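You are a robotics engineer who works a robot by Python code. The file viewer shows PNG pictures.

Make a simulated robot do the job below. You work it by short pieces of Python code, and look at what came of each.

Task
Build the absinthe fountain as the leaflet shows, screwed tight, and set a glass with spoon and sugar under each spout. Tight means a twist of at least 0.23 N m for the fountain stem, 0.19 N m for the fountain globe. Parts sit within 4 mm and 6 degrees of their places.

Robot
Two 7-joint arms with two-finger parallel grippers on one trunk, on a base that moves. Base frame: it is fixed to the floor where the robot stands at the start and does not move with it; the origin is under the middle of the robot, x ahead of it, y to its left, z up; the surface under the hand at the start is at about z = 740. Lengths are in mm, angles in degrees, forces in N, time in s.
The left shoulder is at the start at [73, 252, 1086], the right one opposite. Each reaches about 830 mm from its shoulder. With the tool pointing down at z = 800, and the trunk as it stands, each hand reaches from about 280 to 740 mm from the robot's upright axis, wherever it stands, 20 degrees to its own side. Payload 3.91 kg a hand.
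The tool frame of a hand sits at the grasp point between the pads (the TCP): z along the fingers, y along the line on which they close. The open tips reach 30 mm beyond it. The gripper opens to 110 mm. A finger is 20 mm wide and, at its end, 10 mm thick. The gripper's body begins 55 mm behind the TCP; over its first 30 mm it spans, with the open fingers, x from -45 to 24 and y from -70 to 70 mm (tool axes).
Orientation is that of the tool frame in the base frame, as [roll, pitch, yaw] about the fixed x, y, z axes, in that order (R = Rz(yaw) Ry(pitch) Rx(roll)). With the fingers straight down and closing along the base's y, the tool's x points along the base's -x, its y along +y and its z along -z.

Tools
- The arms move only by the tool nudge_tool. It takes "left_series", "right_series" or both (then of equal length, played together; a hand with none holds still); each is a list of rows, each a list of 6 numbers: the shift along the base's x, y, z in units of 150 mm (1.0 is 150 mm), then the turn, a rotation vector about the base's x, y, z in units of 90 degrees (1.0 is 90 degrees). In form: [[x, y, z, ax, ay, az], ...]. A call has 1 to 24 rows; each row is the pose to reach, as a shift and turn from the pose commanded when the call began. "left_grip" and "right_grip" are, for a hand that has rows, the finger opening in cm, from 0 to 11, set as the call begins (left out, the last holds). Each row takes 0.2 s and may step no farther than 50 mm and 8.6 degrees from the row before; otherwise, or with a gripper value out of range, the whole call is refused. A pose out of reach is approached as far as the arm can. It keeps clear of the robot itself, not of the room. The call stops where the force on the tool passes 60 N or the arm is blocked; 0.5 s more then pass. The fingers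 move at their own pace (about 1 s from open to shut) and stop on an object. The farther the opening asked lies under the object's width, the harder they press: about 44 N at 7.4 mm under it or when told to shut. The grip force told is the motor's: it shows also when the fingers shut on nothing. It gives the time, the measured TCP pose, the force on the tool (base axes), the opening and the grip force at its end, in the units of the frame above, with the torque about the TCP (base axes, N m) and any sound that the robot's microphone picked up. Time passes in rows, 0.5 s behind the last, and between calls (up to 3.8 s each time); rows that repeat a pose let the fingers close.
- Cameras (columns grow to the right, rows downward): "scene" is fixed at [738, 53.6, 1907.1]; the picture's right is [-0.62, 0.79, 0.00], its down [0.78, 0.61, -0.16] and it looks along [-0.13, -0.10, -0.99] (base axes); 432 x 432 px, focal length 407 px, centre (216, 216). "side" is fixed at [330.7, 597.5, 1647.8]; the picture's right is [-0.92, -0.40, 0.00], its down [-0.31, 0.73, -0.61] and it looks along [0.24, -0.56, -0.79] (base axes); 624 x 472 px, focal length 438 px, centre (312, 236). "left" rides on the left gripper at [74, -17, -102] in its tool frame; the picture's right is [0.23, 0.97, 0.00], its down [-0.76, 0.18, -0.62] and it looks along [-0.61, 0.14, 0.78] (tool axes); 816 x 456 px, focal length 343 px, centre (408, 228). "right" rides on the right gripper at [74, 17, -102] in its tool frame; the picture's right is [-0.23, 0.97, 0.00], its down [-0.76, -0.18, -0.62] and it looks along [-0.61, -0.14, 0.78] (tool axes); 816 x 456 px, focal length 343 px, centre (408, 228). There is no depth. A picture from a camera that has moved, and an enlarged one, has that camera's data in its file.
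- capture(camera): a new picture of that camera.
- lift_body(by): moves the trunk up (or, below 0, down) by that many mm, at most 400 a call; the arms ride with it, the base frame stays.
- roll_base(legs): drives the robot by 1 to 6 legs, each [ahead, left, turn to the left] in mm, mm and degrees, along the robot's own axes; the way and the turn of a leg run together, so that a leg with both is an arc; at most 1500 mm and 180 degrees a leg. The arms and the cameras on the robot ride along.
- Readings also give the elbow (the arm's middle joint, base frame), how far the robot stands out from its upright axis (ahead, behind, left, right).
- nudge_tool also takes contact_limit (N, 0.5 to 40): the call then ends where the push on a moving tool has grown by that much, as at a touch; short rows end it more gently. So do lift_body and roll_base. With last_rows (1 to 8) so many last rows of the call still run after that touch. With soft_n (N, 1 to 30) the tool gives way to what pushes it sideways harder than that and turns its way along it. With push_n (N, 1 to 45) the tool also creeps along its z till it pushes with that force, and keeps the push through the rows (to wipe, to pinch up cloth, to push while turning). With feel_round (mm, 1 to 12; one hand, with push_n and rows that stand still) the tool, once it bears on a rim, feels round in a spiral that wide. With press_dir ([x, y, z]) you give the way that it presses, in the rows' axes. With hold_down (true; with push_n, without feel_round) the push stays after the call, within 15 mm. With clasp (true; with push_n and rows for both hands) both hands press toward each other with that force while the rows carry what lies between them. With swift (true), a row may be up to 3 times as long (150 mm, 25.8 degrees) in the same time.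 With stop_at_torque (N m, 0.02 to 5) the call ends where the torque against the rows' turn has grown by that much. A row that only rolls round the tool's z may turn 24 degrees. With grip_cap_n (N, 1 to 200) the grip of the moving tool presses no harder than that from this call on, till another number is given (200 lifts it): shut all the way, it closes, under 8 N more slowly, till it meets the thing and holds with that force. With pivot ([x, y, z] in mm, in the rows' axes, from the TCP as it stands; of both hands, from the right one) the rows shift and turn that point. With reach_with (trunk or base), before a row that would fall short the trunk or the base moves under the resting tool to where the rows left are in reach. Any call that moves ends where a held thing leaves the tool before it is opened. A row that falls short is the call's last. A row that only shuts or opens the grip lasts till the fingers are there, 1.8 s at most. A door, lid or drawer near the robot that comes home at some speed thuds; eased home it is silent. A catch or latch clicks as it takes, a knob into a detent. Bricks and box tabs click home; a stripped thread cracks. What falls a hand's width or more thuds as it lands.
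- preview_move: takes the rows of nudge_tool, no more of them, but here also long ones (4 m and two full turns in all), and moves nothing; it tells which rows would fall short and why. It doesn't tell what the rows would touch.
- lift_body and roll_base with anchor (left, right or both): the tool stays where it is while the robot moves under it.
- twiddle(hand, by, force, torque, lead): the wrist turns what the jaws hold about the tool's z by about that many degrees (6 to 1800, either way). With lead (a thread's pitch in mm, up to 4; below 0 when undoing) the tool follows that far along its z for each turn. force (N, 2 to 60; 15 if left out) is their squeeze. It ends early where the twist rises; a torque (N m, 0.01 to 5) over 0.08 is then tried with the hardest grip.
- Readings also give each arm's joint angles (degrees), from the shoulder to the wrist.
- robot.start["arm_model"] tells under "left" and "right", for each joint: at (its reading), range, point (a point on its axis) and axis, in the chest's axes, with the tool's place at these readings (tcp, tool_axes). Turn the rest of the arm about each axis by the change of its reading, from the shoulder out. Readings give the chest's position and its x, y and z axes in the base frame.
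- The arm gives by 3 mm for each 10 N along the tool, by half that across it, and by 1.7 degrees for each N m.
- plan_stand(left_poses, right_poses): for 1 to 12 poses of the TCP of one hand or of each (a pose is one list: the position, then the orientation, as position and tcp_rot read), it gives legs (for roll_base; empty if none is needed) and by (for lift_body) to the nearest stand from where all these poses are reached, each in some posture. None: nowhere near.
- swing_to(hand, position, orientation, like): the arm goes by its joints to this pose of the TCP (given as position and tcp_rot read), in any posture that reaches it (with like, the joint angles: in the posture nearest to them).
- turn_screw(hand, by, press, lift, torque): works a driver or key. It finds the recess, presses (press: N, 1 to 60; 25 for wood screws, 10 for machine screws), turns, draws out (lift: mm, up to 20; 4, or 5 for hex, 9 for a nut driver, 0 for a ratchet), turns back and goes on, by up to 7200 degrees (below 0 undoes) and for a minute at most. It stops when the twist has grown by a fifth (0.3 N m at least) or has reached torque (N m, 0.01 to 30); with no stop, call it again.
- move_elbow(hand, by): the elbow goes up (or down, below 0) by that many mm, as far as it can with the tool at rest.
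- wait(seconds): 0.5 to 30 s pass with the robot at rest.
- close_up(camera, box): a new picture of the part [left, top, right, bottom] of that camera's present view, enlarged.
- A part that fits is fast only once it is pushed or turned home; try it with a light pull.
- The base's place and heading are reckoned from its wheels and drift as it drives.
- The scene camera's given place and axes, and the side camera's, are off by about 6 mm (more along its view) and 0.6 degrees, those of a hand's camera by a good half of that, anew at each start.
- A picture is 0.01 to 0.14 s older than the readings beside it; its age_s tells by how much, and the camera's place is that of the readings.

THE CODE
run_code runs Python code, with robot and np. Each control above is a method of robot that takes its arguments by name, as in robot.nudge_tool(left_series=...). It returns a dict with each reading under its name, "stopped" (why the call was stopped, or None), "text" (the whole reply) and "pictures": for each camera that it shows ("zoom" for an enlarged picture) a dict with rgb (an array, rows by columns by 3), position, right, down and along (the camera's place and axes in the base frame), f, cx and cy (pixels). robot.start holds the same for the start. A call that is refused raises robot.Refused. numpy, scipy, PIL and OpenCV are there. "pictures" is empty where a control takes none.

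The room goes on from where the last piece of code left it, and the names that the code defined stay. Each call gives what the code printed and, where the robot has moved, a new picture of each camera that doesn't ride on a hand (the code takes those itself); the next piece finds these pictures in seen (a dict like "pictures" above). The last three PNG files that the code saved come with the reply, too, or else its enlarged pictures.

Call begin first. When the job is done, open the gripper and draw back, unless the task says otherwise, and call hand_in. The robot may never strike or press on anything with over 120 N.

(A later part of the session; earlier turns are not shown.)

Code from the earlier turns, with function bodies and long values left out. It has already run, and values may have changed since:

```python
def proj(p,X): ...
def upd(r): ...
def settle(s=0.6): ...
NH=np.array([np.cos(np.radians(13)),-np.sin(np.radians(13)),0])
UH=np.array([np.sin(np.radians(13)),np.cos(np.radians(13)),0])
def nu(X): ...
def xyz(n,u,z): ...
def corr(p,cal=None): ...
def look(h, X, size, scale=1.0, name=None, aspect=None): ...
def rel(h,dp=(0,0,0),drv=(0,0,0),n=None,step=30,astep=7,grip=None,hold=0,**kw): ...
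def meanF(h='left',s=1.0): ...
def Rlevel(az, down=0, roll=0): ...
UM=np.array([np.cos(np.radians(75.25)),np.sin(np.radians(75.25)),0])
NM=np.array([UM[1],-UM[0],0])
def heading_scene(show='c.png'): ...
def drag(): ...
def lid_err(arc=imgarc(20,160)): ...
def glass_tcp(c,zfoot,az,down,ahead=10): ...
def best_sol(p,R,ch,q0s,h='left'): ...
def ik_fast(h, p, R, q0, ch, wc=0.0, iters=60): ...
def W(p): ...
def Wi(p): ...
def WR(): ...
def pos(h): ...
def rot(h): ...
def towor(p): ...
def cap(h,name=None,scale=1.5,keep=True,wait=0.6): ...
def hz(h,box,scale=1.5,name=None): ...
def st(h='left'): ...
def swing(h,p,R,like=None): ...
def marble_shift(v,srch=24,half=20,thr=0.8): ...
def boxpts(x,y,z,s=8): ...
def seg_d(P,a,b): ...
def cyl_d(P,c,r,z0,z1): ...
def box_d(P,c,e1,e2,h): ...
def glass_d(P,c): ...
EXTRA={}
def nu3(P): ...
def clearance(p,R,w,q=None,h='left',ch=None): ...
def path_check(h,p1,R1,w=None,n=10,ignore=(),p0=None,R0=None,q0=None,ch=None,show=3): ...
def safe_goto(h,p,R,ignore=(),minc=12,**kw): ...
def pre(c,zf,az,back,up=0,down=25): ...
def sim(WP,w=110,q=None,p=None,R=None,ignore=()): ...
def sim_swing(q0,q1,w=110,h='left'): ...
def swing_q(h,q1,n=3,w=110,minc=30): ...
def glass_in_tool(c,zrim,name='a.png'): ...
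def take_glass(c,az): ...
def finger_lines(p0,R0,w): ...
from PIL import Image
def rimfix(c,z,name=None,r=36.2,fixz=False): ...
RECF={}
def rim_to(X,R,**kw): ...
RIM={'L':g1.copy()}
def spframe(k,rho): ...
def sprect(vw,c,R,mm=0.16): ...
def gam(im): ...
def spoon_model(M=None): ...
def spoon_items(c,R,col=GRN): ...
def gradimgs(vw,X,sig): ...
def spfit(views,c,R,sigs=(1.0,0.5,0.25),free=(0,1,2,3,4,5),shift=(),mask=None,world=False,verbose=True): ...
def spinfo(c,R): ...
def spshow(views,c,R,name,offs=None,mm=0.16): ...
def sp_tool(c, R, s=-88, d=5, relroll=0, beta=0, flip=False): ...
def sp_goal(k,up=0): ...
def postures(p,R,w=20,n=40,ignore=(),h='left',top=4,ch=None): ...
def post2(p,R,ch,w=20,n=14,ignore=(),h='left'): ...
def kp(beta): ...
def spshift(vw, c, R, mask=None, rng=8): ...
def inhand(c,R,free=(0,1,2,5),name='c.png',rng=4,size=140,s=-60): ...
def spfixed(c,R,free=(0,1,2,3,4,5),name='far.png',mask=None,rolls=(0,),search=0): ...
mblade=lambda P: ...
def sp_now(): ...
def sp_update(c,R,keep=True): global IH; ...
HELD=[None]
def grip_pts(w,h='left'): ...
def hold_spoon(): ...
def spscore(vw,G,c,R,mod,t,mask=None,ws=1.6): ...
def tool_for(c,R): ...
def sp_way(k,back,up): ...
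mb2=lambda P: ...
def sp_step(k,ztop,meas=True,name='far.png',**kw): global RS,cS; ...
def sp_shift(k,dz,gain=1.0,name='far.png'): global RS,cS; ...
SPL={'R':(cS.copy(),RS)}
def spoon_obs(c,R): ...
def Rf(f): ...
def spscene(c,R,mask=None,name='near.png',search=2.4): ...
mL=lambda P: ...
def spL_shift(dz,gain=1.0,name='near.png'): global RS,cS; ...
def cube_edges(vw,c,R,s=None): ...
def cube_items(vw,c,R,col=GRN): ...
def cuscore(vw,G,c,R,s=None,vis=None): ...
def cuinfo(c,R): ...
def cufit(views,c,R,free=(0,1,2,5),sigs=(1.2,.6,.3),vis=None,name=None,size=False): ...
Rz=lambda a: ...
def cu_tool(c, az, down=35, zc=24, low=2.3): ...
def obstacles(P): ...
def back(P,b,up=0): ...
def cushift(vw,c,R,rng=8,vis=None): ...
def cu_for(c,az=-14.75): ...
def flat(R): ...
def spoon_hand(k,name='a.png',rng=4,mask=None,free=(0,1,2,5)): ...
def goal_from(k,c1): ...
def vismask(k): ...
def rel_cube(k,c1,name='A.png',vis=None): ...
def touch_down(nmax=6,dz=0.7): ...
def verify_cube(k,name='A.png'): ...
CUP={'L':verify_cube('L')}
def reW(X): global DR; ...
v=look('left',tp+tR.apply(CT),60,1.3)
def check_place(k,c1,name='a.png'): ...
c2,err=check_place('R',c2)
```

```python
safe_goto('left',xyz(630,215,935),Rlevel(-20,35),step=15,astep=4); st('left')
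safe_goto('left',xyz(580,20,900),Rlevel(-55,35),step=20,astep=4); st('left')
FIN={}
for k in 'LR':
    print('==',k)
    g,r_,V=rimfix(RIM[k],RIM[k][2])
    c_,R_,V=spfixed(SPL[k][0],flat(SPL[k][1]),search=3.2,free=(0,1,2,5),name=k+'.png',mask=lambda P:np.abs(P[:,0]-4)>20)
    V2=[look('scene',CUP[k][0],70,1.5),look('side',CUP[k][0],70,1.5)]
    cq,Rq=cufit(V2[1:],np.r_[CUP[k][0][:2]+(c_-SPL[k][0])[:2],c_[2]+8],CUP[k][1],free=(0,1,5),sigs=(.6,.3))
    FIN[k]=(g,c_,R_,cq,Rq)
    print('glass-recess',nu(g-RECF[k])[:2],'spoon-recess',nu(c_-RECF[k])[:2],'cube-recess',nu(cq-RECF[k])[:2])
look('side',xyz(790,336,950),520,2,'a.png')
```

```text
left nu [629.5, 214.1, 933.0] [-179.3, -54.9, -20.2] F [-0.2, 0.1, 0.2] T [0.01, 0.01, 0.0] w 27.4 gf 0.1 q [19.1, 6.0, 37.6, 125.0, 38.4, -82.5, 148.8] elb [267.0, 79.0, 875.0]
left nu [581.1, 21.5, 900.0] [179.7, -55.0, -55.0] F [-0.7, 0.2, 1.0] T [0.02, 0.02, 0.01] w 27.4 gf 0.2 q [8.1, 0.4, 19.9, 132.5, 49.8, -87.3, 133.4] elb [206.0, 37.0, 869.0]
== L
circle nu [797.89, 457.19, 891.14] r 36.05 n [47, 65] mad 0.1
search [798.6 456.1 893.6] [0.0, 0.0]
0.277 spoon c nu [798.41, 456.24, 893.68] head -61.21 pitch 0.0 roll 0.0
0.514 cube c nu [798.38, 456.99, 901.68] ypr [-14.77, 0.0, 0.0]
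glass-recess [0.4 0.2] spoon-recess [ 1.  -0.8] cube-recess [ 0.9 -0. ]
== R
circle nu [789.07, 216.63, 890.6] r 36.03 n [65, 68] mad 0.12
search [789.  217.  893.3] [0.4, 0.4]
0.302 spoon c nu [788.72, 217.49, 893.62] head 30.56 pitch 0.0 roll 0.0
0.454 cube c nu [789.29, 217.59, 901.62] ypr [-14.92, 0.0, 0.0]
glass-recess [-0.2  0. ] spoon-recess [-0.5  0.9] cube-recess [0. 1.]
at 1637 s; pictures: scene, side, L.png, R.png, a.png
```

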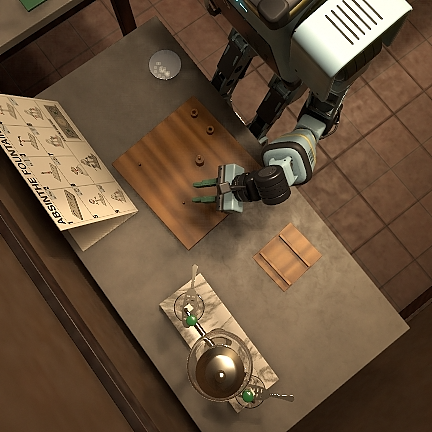

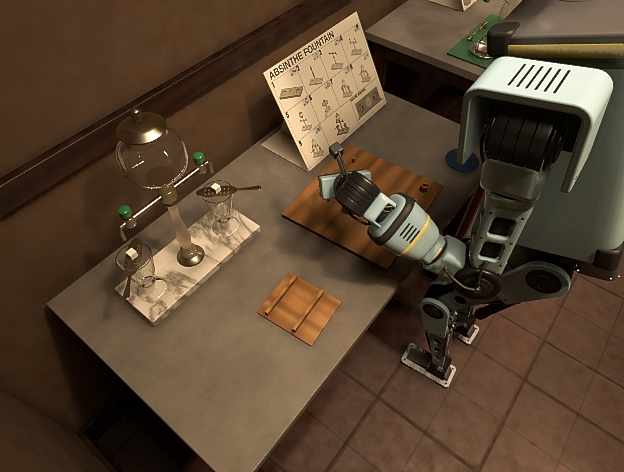

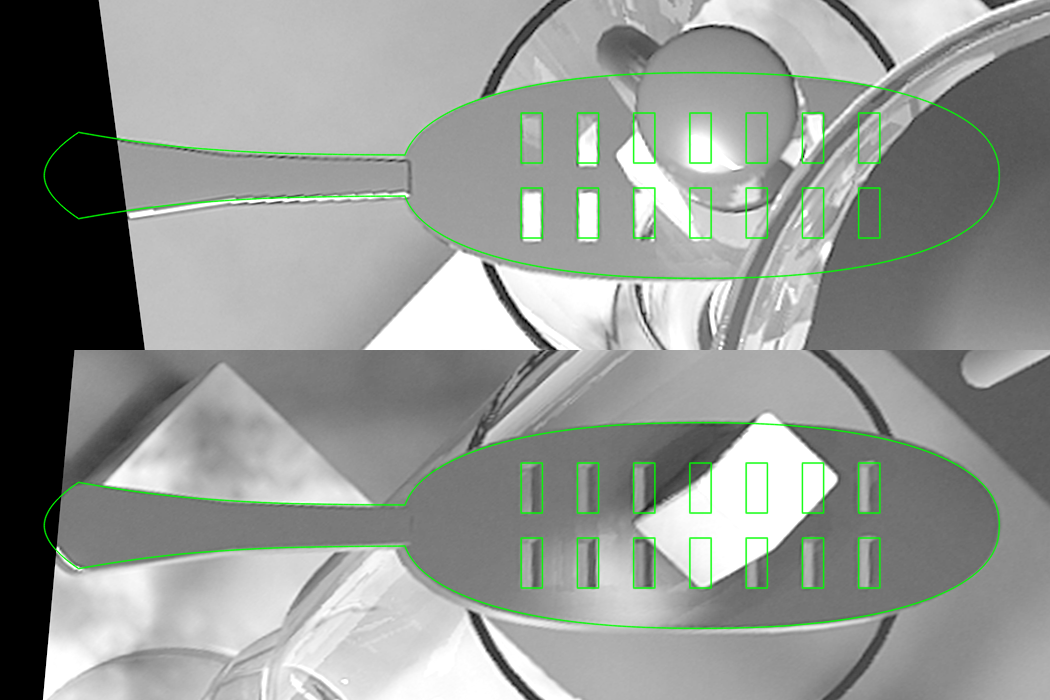

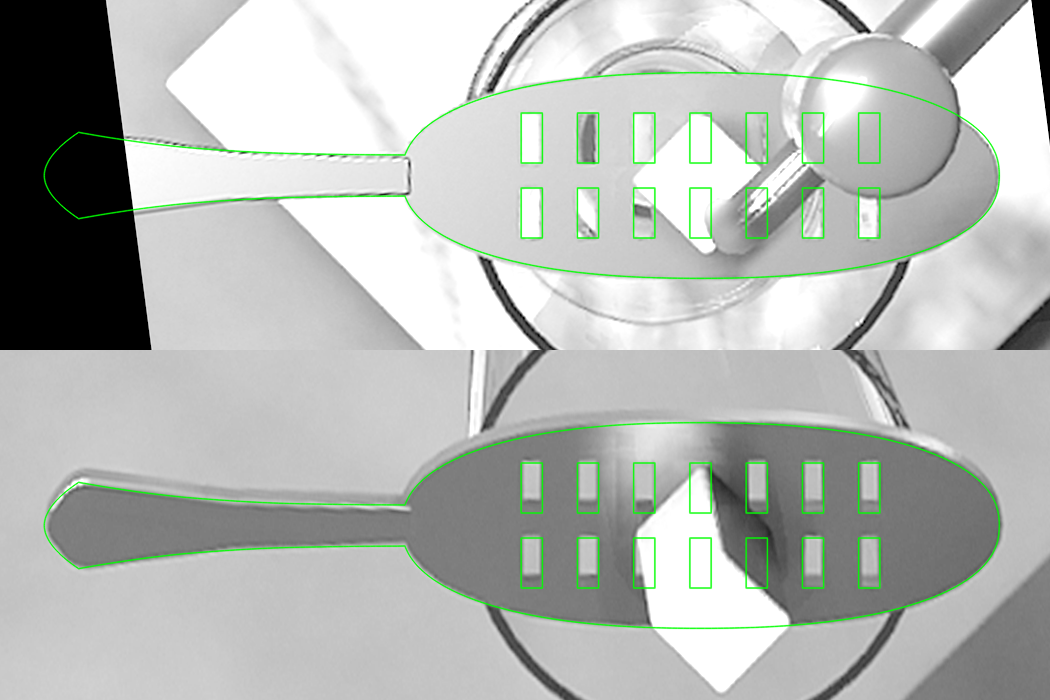

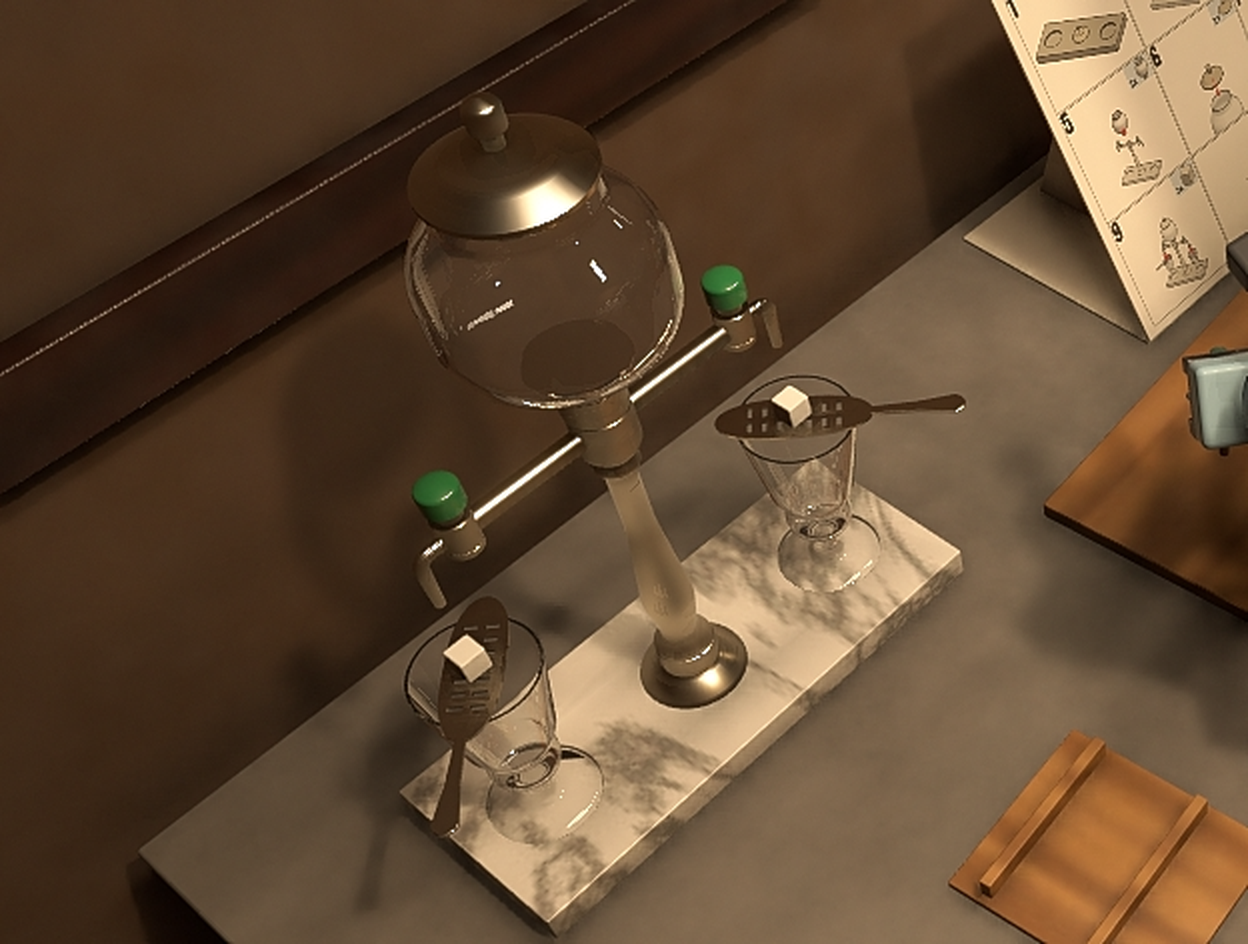

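```python
WP=[(xyz(590,-150,900),Rlevel(-45,20)),(xyz(620,-290,880),Rlevel(-30,5))]
sim(WP,w=27)
for p,R in WP: safe_goto('left',p,R,step=20,astep=4,minc=25); st('left')
v=corr(cap('left')); Image.fromarray(np.asarray(v['rgb']).astype(np.uint8)).save('c.png')
```

```text
clear [(('body', 'board'), 79), (('finger', 'board'), 93), (('finger', 'leaflet'), 105)] q [-4, -12, -12, 131, 24, -50, 139] mg 9 e 0
    at [ 590. -150.  900.] elb [140. -50. 893.]
  clear [(('forearm', 'board'), 32), (('wrist', 'board'), 56), (('forearm', 'table'), 65)] q [-5, -23, -24, 102, 4, -4, 141] mg 0 e 49
    at [ 620. -290.  880.] elb [ 142. -115.  917.]
left nu [590.1, -149.3, 900.1] [-179.4, -70.2, -45.6] F [1.2, 0.4, 0.0] T [0.0, 0.01, 0.0] w 27.4 gf 0.0 q [-1.2, -1.0, -17.1, 130.8, 18.1, -45.1, 154.7] elb [149.0, 11.0, 881.0]
Traceback (most recent call last):
  File "code190", line 3, in <module>
    for p,R in WP: safe_goto('left',p,R,step=20,astep=4,minc=25); st('left')
                   ~~~~~~~~~^^^^^^^^^^^^^^^^^^^^^^^^^^^^^^^^^^^^
  File "code94", line 85, in safe_goto
    if 'every row' not in t: raise RuntimeError(t)
                             ^^^^^^^^^^^^^^^^^^^^^
RuntimeError: left hand would fall short: row 3, 4, 5, 6, 7, 8, 9, 10 (row 3: the arm would meet the robot's body; short by 14.0 mm and 2.0 degrees; another posture of the arm reaches the last pose; with reach_with the robot looks for a place from which the rows are in reach)
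at 1642 s; pictures: scene, side
```

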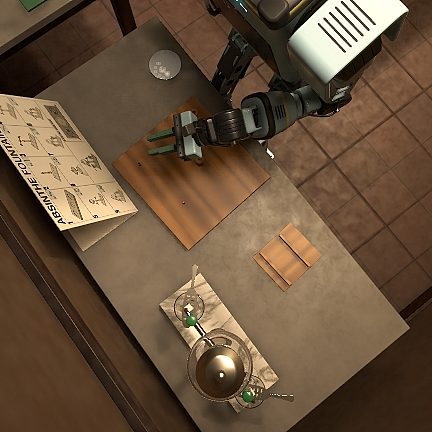

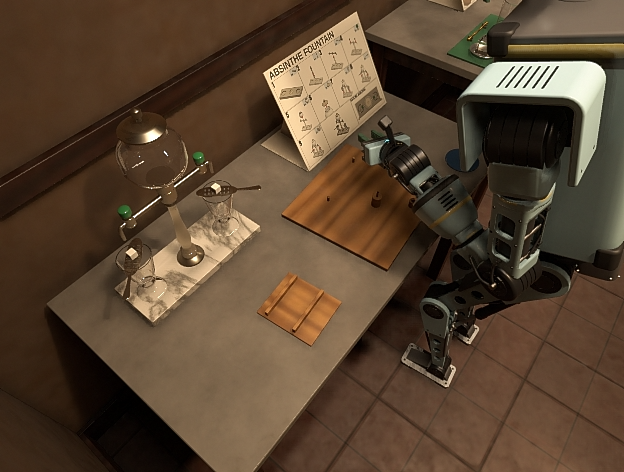

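```python
v=corr(cap('left')); Image.fromarray(np.asarray(v['rgb']).astype(np.uint8)).save('c.png')
X=xyz(765,-440,790); print(proj(v,X))
z=look('left',X,150,1.6,'a.png')
z2=look('side',xyz(770,-400,800),170,1.8,'b.png')
```

```text
[536.5  74.2]
at 1642 s; pictures: scene, side, c.png, a.png, b.png
```

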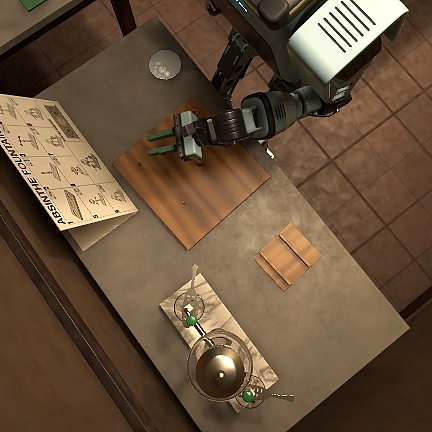

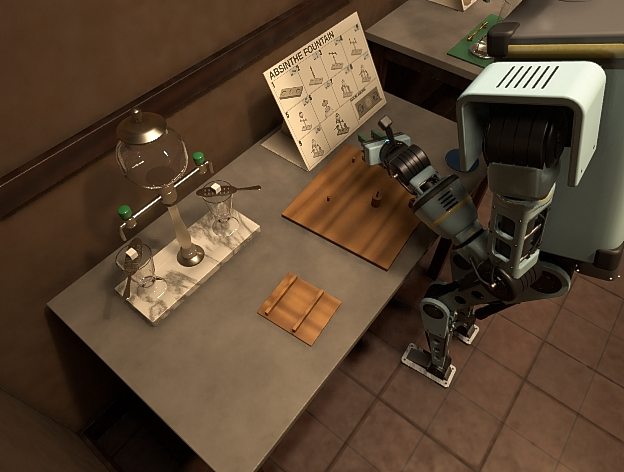

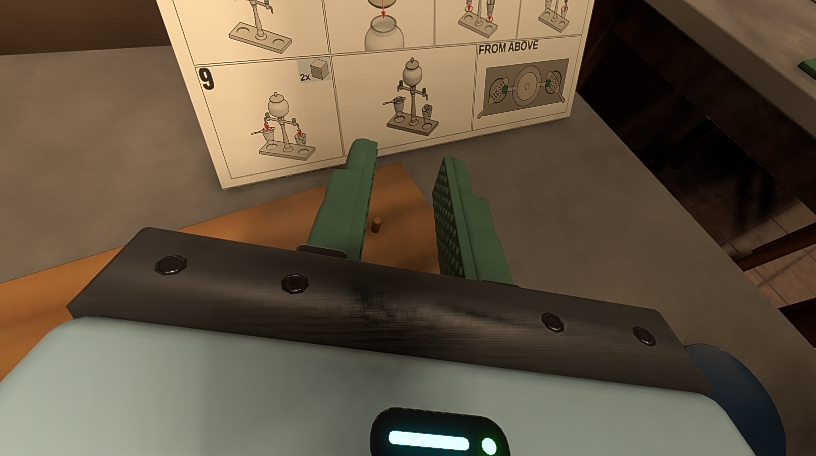

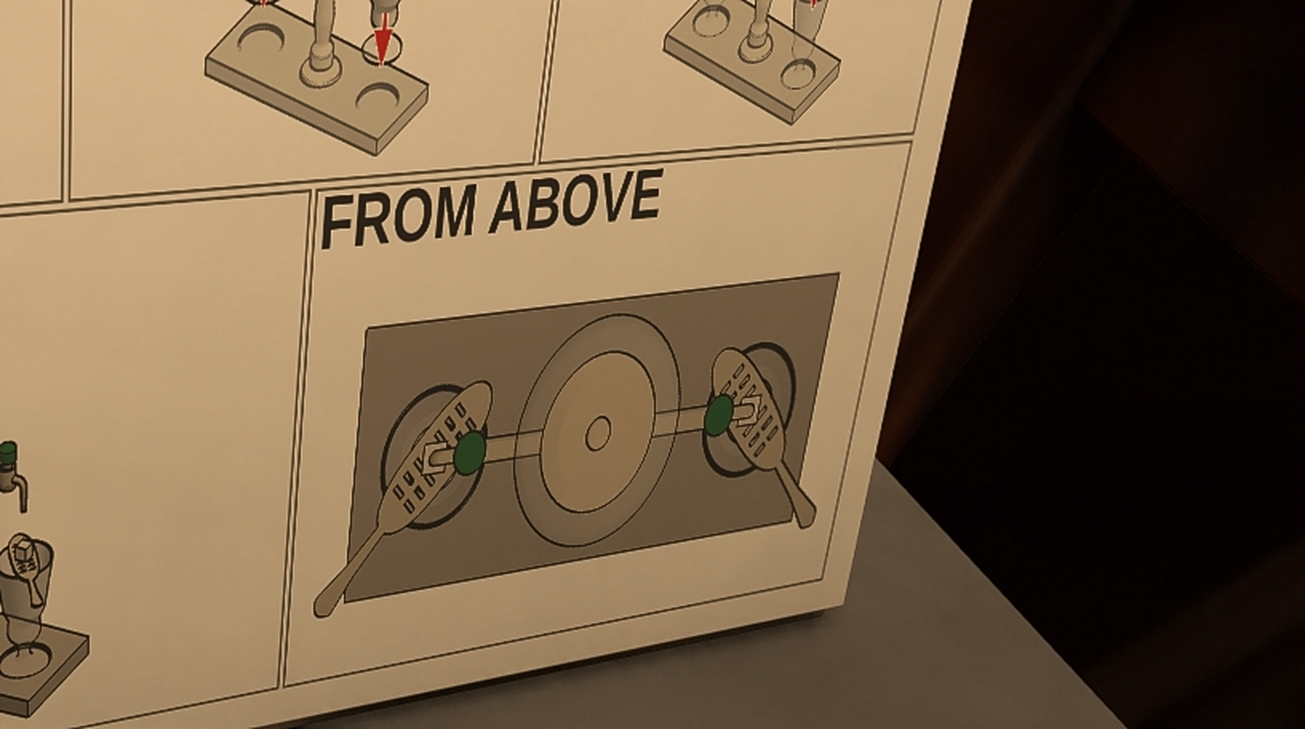

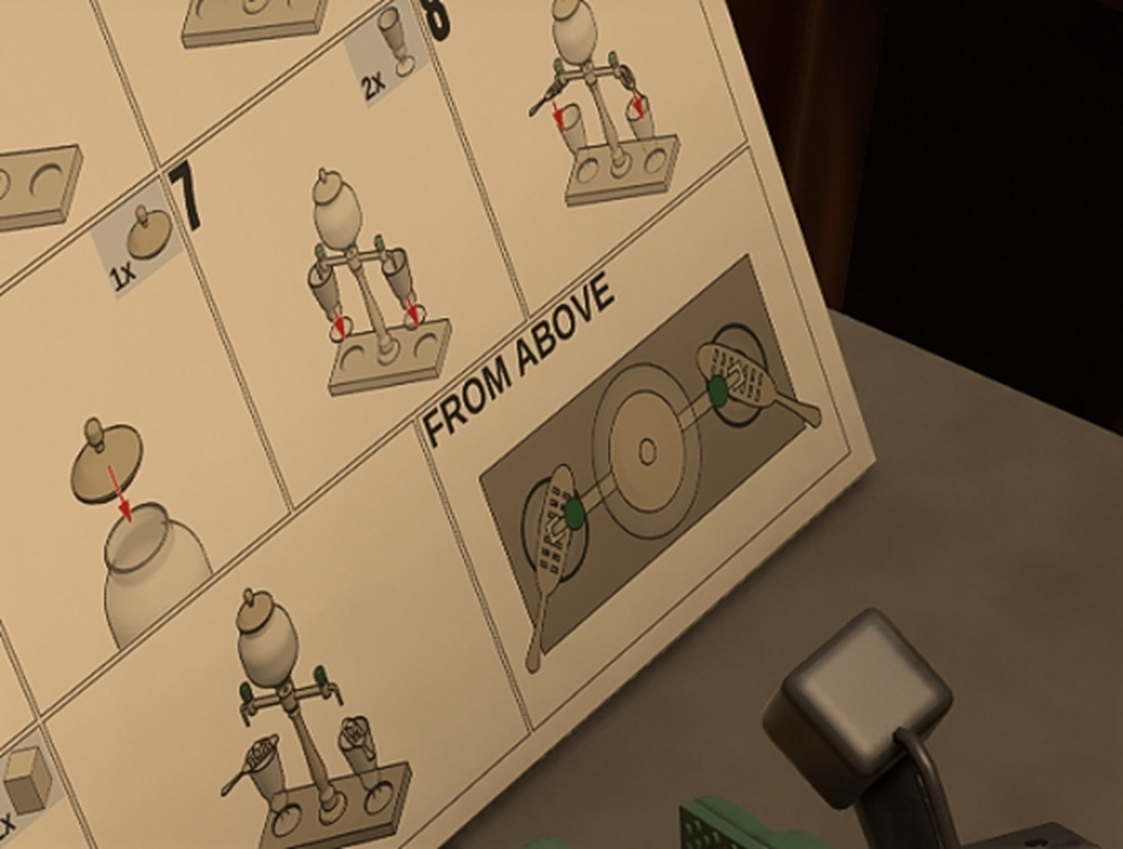

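```python
zz=hz('left',[476,54,476+100,54+68],2.0,'c.png')
zl=hz('left',[468,72,468+70,72+40],1.6,'a.png'); zr=hz('left',[520,62,520+70,62+40],1.6,'b.png')
print(zz['rgb'].shape, zl['rgb'].shape)
```

```text
(912, 1632, 3) (729, 1305, 3)
at 1642 s; pictures: c.png, a.png, b.png
```

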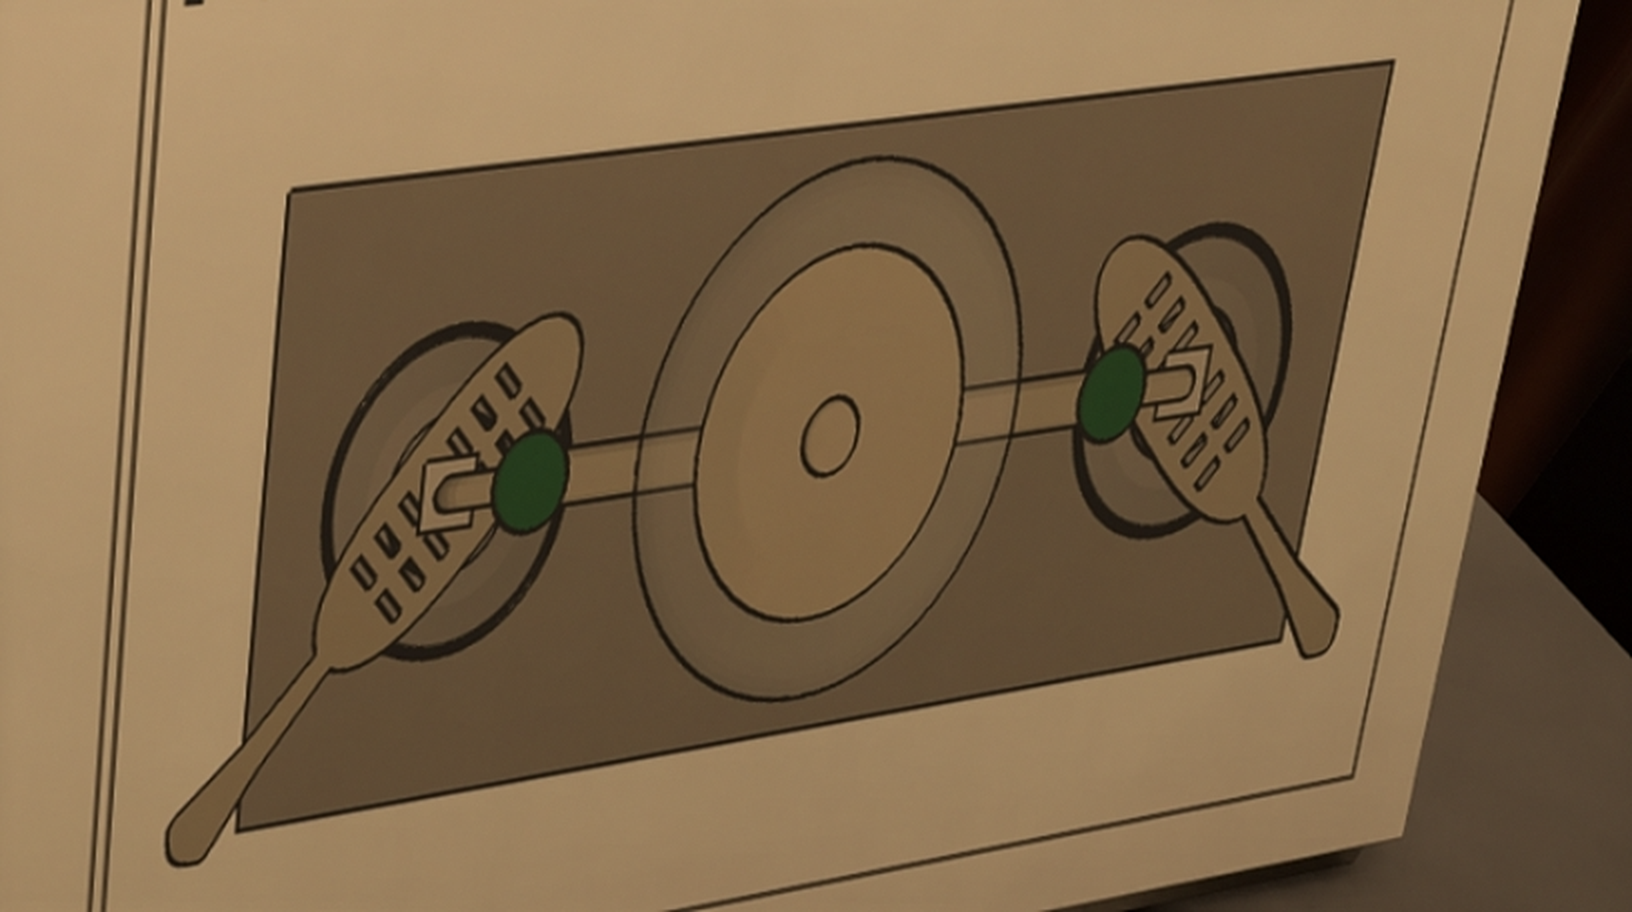

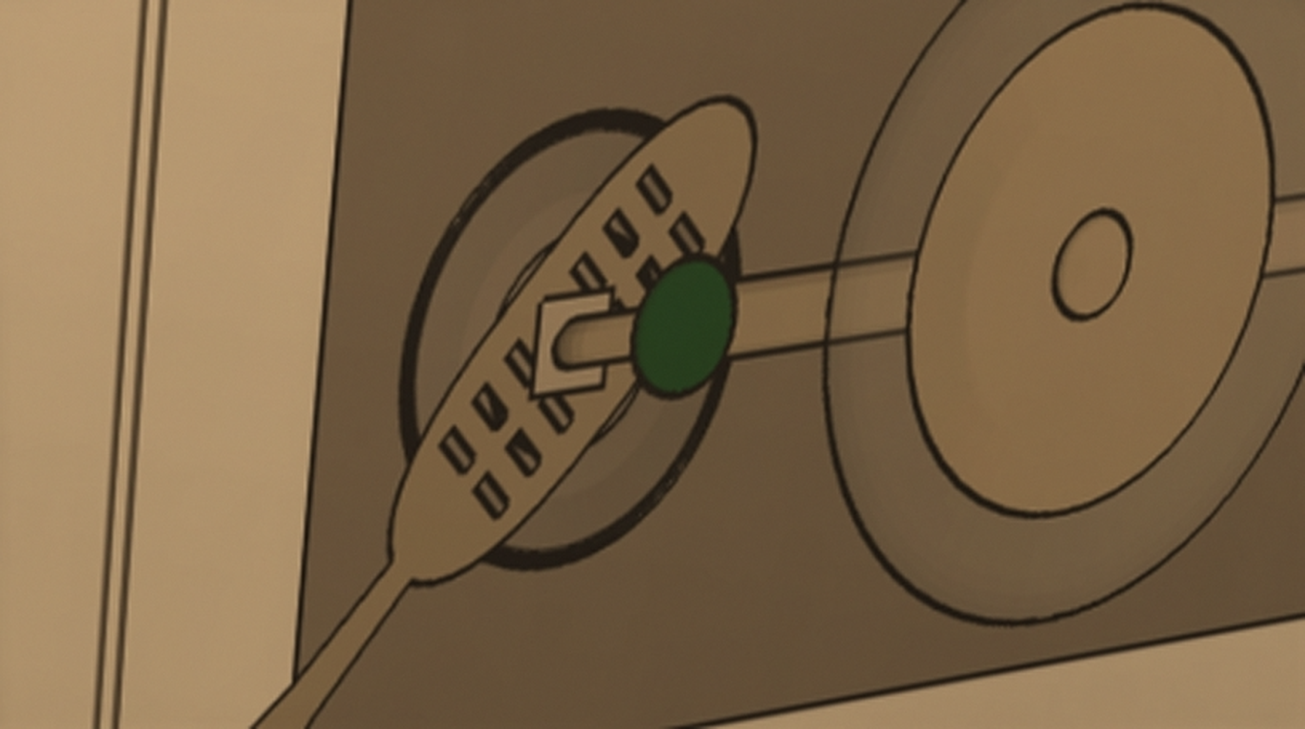

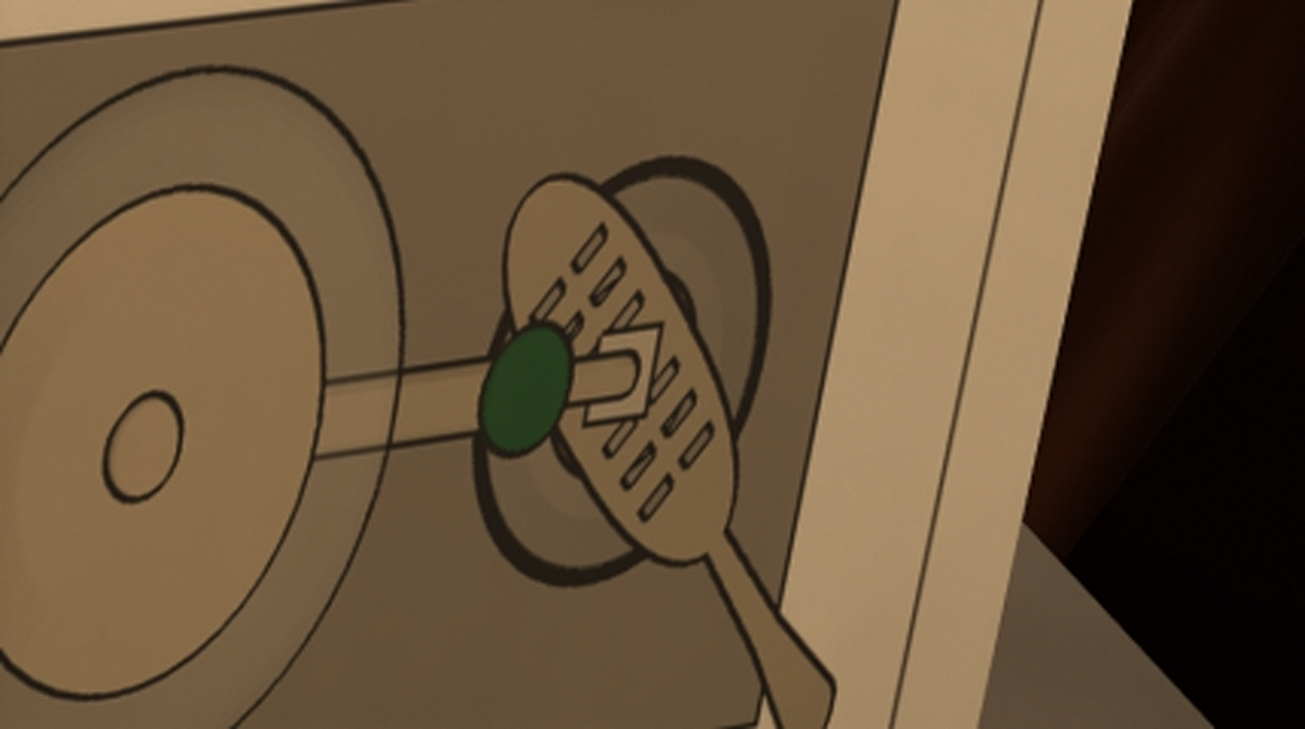

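```python
safe_goto('left',xyz(560,-60,915),Rlevel(-65,32),step=18,astep=4,grip=11); st('left')
r=upd(robot.roll_base(legs=[[-80,60,0]])); print(r['stopped']); r=upd(robot.wait(seconds=15)); st('left'); st('right')
for k in 'LR':
    print('==',k); g,c_,R_,cq,Rq=FIN[k]
    g2,r_,V=rimfix(g,g[2])
    c2_,R2_,V=spfixed(c_,R_,free=(0,1,2,5),name=None,mask=lambda P:np.abs(P[:,0]-4)>20)
    cq2,Rq2=cufit([look('side',cq,70,1.5)],cq,Rq,free=(0,1,5),sigs=(.6,.3))
    print('changes',nu(g2-g),nu(c2_-c_),nu(cq2-cq))
try: heading_scene()
except Exception as e: print(e)
look('scene',xyz(790,336,900),440,2,'b.png'); look('side',xyz(790,336,950),520,1.8,'a.png')
```

```text
left nu [560.3, -60.2, 915.8] [179.2, -57.9, -63.9] F [0.7, -0.1, -0.6] T [-0.01, 0.01, 0.0] w 109.8 gf 0.1 q [4.8, 20.6, -2.7, 136.9, 51.5, -68.3, 149.9] elb [191.0, 140.0, 894.0]
None
left nu [482.3, -2.0, 915.7] [179.3, -58.0, -63.9] F [0.4, -0.5, 0.0] T [0.01, -0.02, 0.0] w 109.8 gf 0.1 q [4.8, 20.6, -2.7, 137.0, 51.5, -68.3, 149.9] elb [116.0, 202.0, 895.0]
right nu [427.1, -598.0, 1128.8] [-171.7, -10.7, 129.2] F [0.3, 0.2, -0.5] T [0.02, -0.01, 0.02] w 109.8 gf 0.0 q [152.6, 85.0, -115.0, 118.8, -69.4, 115.1, -105.5] elb [211.0, -750.0, 1231.0]
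== L
circle nu [797.89, 457.14, 891.15] r 36.05 n [48, 65] mad 0.12
0.273 spoon c nu [798.25, 456.26, 893.84] head -61.23 pitch 0.0 roll 0.0
0.511 cube c nu [798.3, 457.08, 901.68] ypr [-14.83, 0.0, 0.0]
changes [ 0. -0.  0.] [-0.2  0.   0.2] [-0.1  0.1  0. ]
== R
circle nu [789.07, 216.63, 890.6] r 36.03 n [65, 68] mad 0.12
0.299 spoon c nu [788.72, 217.48, 893.64] head 30.6 pitch 0.0 roll 0.0
0.448 cube c nu [789.26, 217.75, 901.62] ypr [-15.13, 0.0, 0.0]
changes [-0. -0.  0.] [ 0. -0.  0.] [-0.   0.2  0. ]
keys [ 795.8  430.5 1013.5] [ 791.5  239.4 1013.5] heading 75.71
at 1662 s; pictures: scene, side, c.png, b.png, a.png
```

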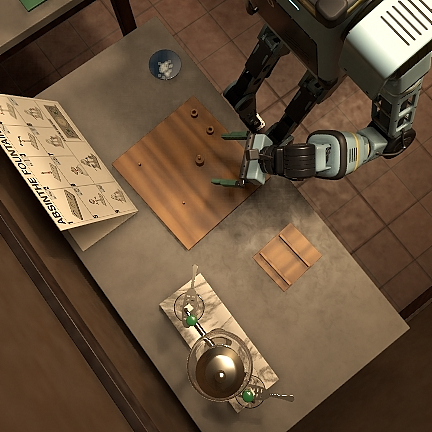

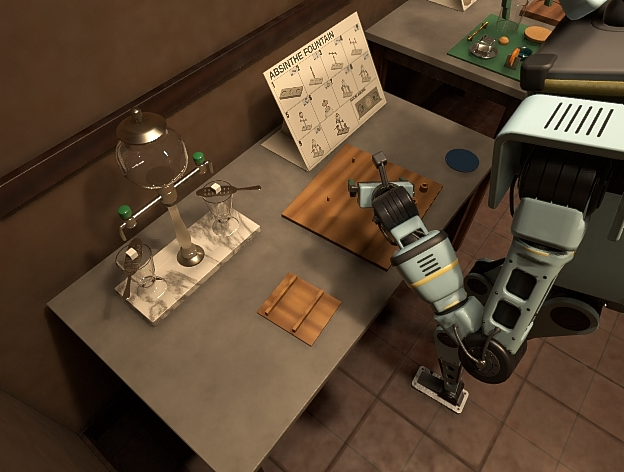

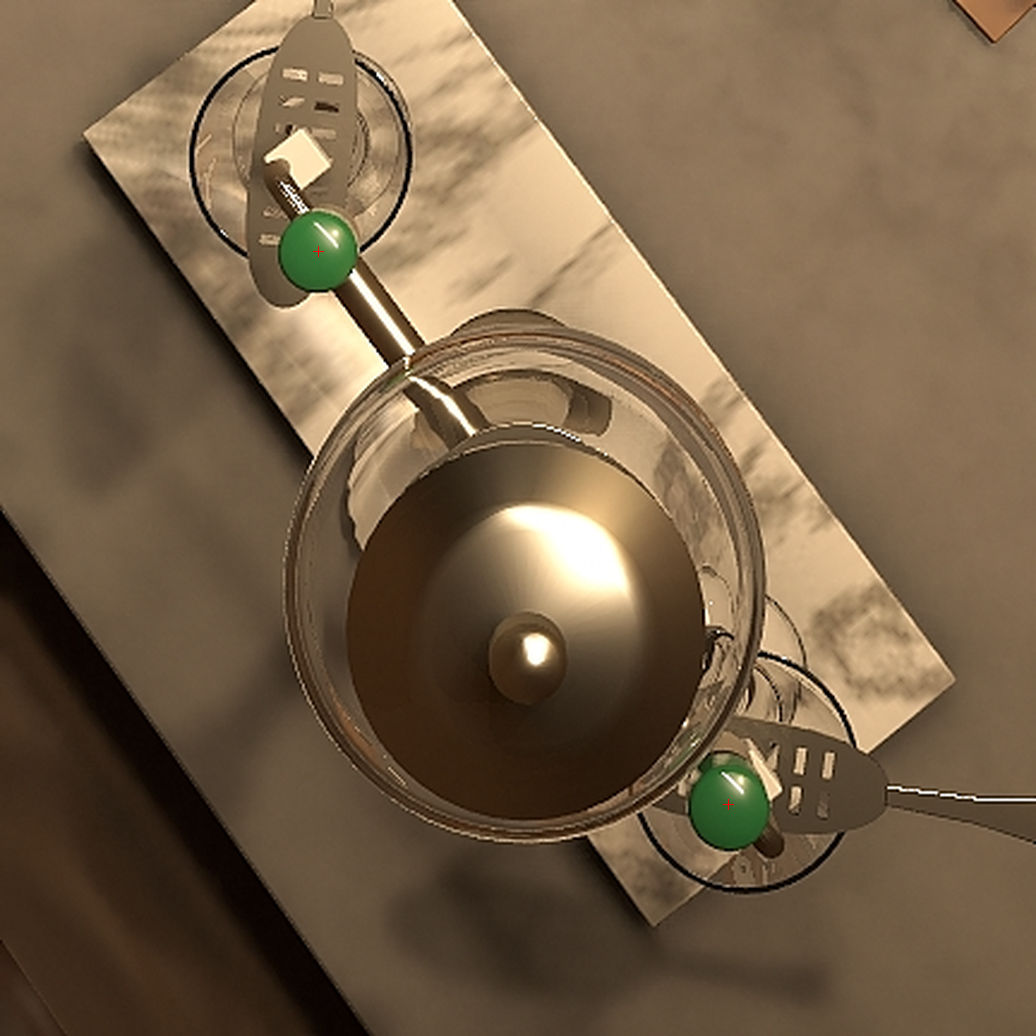

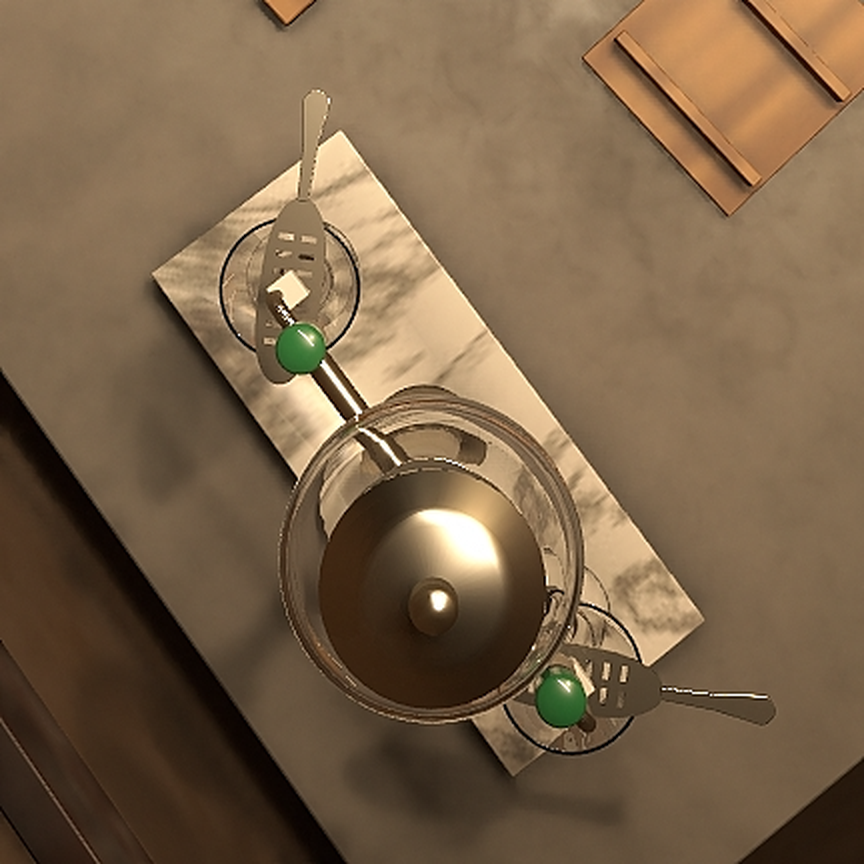

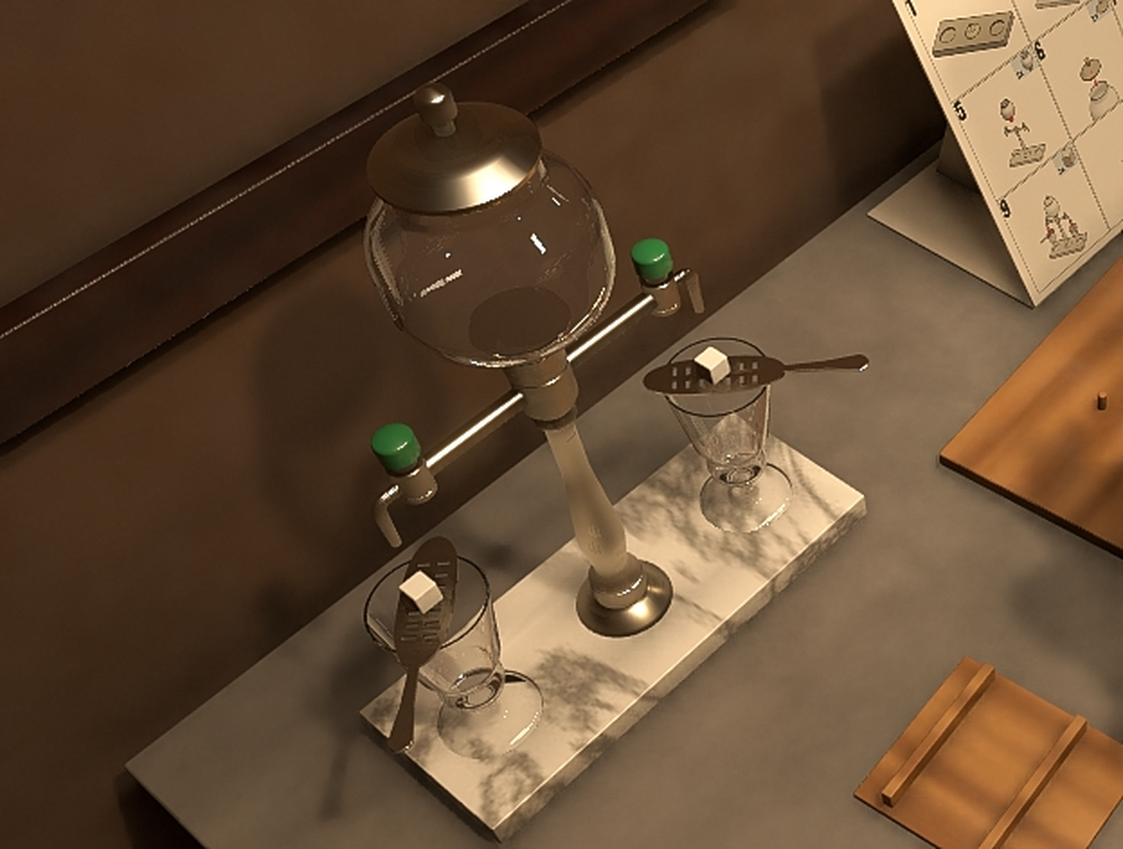

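Request:
hand_in()

```text
Handed in.
```

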